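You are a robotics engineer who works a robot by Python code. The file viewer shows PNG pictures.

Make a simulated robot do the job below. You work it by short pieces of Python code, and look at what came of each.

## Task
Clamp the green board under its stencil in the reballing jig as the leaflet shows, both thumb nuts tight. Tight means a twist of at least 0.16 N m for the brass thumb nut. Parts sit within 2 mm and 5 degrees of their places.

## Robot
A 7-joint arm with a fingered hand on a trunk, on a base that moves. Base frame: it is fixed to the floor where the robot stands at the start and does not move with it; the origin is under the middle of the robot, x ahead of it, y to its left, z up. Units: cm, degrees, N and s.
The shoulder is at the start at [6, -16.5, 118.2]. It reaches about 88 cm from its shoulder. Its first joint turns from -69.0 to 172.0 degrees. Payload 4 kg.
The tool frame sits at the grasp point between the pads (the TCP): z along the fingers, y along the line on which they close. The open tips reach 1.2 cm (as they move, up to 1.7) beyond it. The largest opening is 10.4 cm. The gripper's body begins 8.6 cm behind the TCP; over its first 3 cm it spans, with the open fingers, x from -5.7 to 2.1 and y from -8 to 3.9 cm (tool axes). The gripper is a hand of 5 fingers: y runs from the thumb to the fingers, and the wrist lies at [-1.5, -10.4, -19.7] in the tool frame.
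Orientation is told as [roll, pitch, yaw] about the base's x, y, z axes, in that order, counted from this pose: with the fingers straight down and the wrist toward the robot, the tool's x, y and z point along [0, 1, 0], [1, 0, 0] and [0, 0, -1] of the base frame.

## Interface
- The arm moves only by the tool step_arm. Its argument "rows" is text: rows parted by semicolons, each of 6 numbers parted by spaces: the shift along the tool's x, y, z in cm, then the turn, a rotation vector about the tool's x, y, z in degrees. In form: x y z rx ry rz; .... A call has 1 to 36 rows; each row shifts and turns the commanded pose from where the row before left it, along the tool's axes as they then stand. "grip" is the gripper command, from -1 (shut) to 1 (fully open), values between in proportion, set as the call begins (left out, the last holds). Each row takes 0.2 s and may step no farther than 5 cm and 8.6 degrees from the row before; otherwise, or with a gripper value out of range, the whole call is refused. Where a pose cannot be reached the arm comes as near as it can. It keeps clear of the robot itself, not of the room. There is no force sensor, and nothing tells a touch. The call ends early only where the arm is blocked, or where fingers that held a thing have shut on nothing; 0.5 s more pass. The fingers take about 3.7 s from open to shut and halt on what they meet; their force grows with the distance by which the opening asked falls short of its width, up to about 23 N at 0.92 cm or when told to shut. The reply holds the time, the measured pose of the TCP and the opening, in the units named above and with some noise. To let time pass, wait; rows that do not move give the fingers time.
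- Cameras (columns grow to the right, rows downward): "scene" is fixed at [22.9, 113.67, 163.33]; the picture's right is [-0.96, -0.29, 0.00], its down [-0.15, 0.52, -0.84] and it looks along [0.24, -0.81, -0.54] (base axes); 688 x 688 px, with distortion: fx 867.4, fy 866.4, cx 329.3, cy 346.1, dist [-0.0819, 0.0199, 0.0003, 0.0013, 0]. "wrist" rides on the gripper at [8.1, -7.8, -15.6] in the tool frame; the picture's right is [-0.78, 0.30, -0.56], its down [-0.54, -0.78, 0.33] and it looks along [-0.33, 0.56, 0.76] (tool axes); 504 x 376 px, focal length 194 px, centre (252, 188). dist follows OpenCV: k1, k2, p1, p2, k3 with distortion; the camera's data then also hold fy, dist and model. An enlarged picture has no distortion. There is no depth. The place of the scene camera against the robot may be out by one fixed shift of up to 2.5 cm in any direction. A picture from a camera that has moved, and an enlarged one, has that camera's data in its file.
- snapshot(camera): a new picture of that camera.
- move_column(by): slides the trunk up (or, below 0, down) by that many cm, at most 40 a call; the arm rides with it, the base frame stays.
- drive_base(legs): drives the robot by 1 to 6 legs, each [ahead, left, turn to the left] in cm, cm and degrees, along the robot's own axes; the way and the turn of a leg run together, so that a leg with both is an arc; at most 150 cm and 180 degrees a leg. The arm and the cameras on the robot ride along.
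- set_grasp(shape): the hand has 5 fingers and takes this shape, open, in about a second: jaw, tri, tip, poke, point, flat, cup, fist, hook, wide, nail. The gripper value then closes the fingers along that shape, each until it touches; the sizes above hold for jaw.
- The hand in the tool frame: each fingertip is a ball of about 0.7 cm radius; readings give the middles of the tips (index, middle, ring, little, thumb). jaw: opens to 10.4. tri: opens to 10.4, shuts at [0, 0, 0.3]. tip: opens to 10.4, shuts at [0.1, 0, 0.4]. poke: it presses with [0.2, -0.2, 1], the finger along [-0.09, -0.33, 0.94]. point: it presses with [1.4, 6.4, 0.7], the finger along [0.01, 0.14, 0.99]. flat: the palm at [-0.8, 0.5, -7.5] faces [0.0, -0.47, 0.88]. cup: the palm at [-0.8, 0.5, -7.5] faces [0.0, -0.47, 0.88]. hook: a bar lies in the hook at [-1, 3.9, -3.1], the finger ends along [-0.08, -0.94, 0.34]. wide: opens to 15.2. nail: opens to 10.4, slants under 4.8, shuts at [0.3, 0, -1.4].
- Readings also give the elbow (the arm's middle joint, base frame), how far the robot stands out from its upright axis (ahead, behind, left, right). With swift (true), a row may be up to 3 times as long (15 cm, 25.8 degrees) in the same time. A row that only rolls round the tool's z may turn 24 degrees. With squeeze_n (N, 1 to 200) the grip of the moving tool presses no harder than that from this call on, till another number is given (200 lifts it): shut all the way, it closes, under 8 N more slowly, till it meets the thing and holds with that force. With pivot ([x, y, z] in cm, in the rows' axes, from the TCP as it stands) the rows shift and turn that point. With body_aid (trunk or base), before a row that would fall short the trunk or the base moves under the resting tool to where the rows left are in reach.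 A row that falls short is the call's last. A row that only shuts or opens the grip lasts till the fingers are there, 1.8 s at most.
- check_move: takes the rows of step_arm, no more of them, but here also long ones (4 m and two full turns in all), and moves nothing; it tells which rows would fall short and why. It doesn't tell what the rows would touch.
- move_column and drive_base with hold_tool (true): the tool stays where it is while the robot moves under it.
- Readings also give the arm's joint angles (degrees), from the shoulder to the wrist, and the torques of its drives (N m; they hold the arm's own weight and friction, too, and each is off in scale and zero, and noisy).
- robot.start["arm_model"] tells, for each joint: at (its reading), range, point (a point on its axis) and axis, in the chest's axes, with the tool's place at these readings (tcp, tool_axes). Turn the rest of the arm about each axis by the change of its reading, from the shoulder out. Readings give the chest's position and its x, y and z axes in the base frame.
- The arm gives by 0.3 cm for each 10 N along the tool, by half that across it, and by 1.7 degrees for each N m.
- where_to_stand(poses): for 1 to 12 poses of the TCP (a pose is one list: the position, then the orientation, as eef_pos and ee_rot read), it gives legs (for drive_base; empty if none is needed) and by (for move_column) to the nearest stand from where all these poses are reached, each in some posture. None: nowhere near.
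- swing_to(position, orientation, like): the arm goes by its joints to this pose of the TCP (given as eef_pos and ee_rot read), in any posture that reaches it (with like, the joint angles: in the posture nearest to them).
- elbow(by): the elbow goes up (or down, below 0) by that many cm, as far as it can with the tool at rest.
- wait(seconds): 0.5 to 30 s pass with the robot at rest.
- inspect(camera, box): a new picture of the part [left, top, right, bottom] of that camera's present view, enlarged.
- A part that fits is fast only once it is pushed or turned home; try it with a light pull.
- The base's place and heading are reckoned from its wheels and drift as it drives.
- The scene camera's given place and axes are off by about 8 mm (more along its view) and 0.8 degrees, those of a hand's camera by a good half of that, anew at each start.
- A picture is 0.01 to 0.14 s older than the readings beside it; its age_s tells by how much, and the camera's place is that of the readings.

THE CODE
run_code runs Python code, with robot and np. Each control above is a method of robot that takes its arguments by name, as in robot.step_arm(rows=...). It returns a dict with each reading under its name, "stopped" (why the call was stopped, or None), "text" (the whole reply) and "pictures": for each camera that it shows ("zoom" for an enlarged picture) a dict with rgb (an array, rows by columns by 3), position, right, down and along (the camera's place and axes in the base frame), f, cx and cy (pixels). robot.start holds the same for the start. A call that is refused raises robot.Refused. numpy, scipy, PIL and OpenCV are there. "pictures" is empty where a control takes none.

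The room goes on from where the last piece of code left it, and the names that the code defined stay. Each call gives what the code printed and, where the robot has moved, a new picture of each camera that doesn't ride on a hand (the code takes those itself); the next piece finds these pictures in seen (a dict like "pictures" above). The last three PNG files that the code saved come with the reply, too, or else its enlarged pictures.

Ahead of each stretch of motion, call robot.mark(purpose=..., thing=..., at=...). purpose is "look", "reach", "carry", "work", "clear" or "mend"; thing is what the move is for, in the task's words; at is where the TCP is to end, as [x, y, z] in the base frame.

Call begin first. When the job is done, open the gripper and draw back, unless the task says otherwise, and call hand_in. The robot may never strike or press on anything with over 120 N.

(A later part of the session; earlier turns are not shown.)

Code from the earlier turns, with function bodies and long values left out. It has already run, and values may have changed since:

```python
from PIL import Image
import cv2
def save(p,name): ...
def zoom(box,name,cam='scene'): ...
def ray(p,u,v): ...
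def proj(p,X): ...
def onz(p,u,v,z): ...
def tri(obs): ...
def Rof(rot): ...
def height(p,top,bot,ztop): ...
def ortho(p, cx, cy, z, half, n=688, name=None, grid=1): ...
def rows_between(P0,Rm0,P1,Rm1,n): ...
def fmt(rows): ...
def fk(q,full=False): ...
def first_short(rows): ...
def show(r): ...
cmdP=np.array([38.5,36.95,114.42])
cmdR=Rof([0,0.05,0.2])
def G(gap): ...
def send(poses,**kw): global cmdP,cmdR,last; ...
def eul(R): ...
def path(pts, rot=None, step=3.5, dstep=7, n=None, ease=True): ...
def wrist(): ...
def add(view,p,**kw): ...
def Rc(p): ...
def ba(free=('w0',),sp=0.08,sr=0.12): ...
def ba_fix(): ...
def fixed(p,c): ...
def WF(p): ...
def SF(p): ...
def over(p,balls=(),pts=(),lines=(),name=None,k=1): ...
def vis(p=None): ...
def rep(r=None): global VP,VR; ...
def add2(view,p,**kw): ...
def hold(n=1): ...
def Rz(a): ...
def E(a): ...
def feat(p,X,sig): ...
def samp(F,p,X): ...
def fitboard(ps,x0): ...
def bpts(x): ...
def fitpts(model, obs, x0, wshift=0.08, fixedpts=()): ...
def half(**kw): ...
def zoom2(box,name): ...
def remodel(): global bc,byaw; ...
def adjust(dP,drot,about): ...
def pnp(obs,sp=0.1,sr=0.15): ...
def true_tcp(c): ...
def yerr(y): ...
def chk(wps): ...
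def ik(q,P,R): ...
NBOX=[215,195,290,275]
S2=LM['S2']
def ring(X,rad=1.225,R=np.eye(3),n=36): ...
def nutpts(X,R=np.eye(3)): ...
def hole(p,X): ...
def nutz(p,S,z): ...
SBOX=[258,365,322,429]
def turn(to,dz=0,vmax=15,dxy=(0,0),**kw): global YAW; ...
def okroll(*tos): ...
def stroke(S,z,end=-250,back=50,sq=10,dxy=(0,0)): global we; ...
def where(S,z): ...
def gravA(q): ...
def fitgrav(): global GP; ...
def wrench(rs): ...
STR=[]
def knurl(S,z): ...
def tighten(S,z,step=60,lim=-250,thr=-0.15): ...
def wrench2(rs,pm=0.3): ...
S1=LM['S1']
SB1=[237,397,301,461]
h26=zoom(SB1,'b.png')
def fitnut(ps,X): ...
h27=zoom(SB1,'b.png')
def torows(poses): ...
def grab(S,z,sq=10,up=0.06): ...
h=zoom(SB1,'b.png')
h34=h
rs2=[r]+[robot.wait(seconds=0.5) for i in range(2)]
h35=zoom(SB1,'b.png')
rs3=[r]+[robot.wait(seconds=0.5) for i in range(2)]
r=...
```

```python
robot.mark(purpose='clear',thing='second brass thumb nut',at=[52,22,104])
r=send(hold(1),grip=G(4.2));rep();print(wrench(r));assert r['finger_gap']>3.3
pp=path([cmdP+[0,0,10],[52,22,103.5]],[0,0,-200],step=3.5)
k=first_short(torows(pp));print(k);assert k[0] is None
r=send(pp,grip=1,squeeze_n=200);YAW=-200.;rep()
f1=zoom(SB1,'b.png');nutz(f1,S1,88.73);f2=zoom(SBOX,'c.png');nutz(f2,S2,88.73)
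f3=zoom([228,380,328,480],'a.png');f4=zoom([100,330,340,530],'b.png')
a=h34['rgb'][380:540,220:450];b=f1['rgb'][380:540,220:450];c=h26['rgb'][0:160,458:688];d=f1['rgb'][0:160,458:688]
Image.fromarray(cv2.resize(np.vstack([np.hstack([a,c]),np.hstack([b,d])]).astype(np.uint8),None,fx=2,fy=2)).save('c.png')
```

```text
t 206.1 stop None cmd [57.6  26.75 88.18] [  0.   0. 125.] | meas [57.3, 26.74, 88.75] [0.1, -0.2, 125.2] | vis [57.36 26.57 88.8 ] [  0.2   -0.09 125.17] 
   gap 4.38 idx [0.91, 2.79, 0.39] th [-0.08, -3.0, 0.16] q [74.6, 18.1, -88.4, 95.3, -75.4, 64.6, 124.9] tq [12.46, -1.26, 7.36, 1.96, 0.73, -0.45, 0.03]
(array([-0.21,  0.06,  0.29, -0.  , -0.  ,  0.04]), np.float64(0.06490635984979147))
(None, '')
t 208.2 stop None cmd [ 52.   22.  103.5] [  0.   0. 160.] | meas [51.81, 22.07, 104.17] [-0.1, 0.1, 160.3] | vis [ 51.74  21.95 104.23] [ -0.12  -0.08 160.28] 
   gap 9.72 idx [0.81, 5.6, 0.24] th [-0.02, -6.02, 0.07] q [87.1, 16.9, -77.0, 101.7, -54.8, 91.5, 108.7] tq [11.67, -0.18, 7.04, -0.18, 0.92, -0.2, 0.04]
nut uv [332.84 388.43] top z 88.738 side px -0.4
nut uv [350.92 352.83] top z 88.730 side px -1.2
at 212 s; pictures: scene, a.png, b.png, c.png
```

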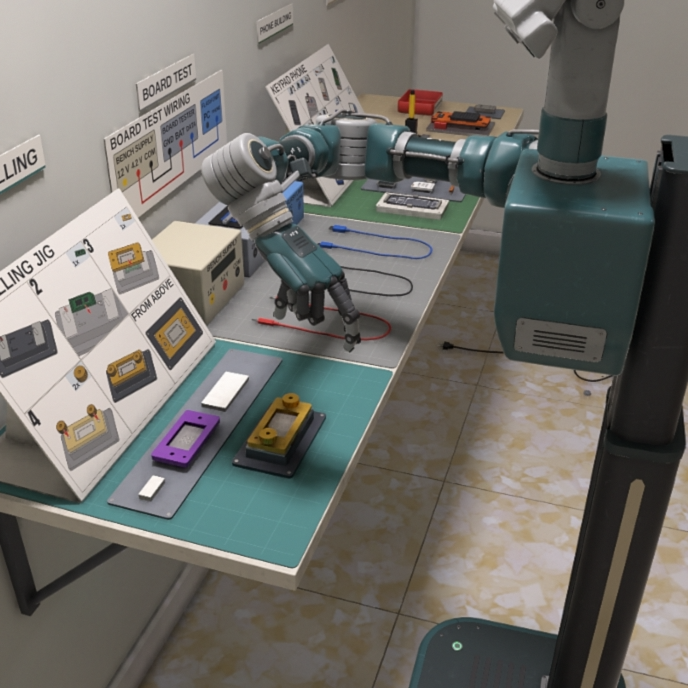

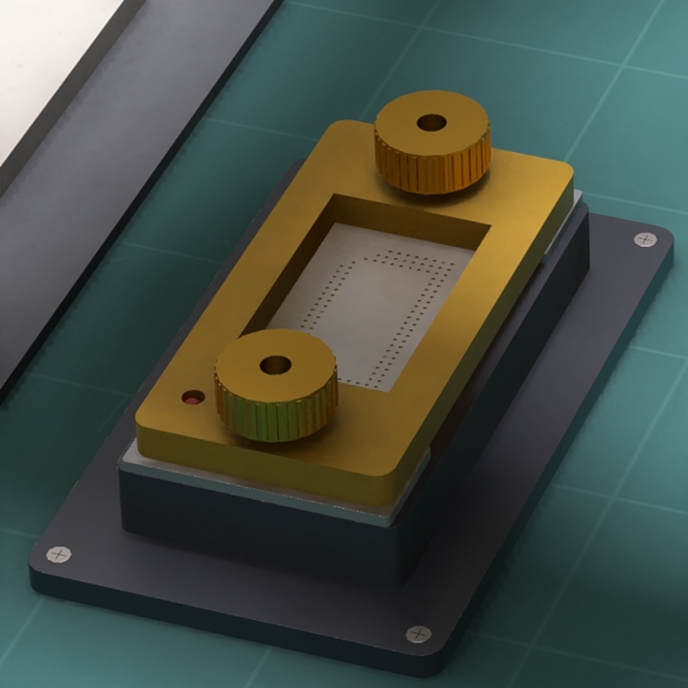

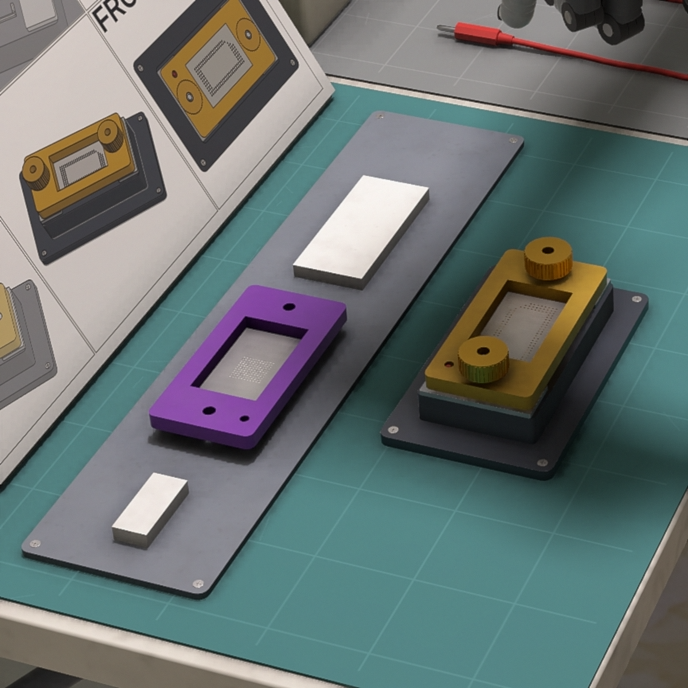

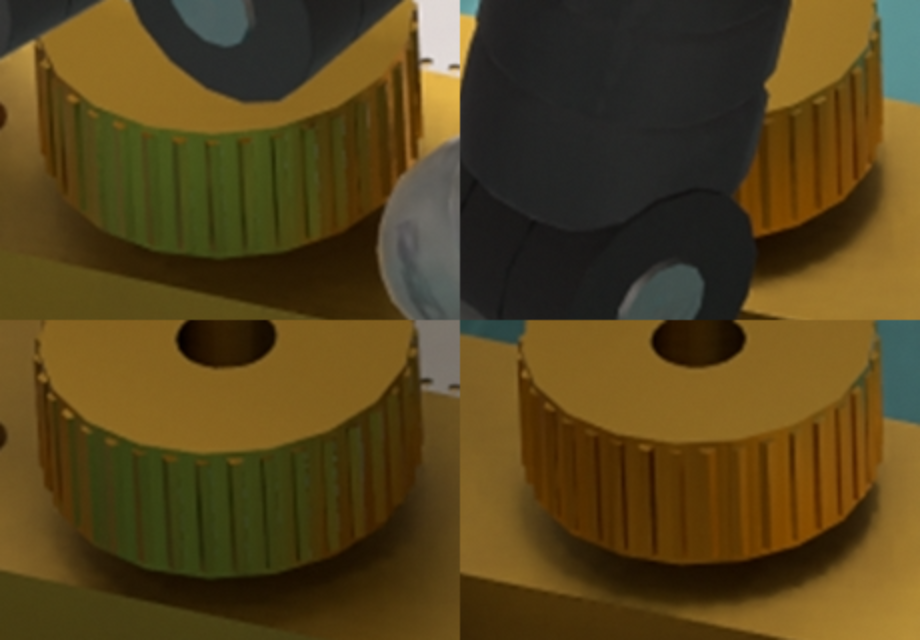

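```python
def unwrap(p,S,z):
    t=np.radians(np.arange(30,190,0.2));zz=np.linspace(z+0.05,z-1.05,110)
    X=np.stack([S[0]+1.2*np.cos(t)[None]+0*zz[:,None],S[1]+1.2*np.sin(t)[None]+0*zz[:,None],zz[:,None]+0*t[None]],-1)
    P=proj(SF(p),X).astype(np.float32);return cv2.remap(p['rgb'].astype(np.uint8),P[...,0],P[...,1],cv2.INTER_CUBIC)
im=np.vstack([unwrap(p,S1,88.735) for p in(h34,h35,f1)]+[unwrap(p,S2,88.73) for p in(h27,f2)])
Image.fromarray(np.clip(im*1.7,0,255).astype(np.uint8)).save('a.png')
wf=zoom2([120,150,330,376],'b.png')
```

```text
at 214 s; pictures: a.png, b.png
```

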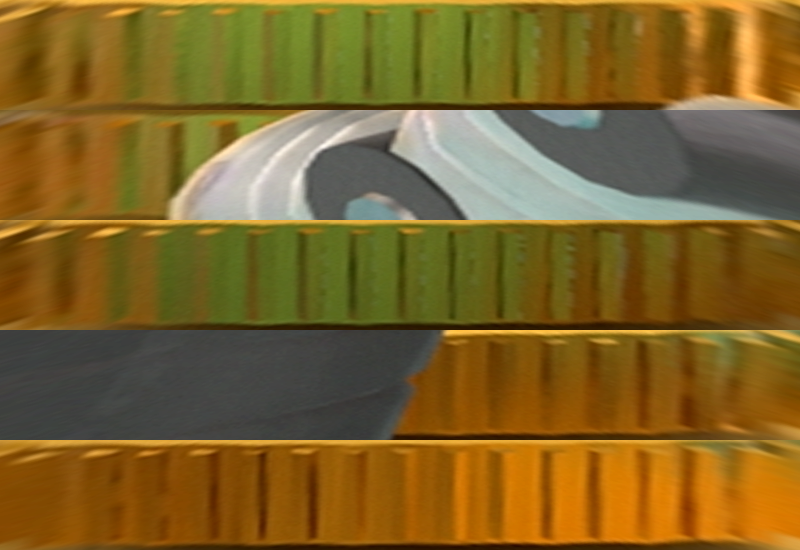

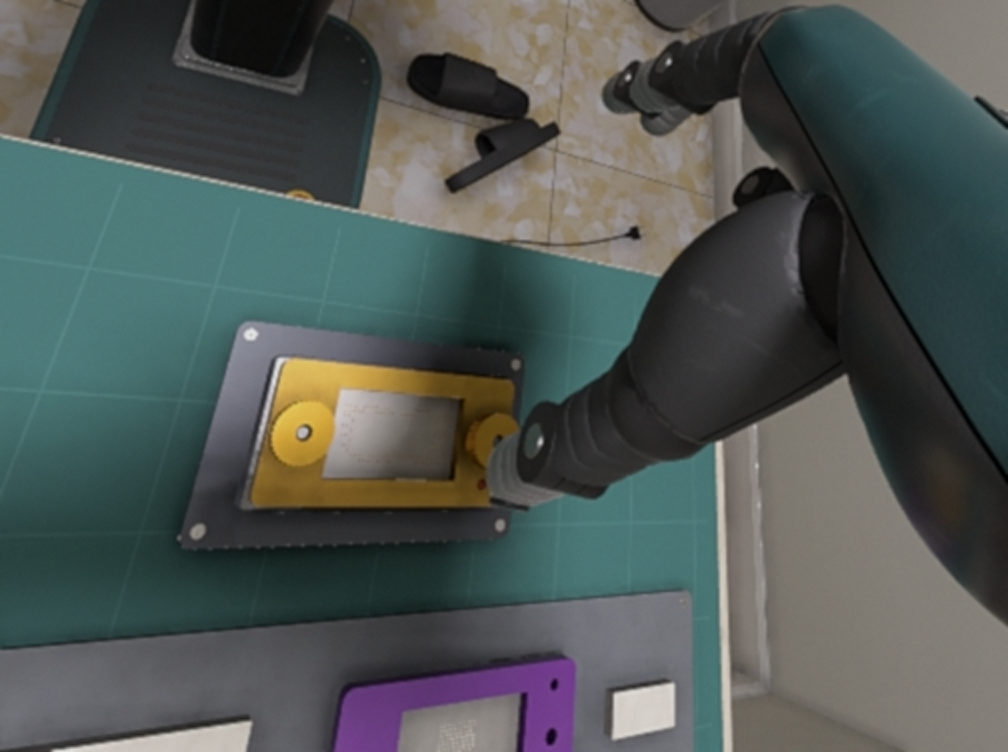

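Request:
hand_in()

```text
Handed in.
```

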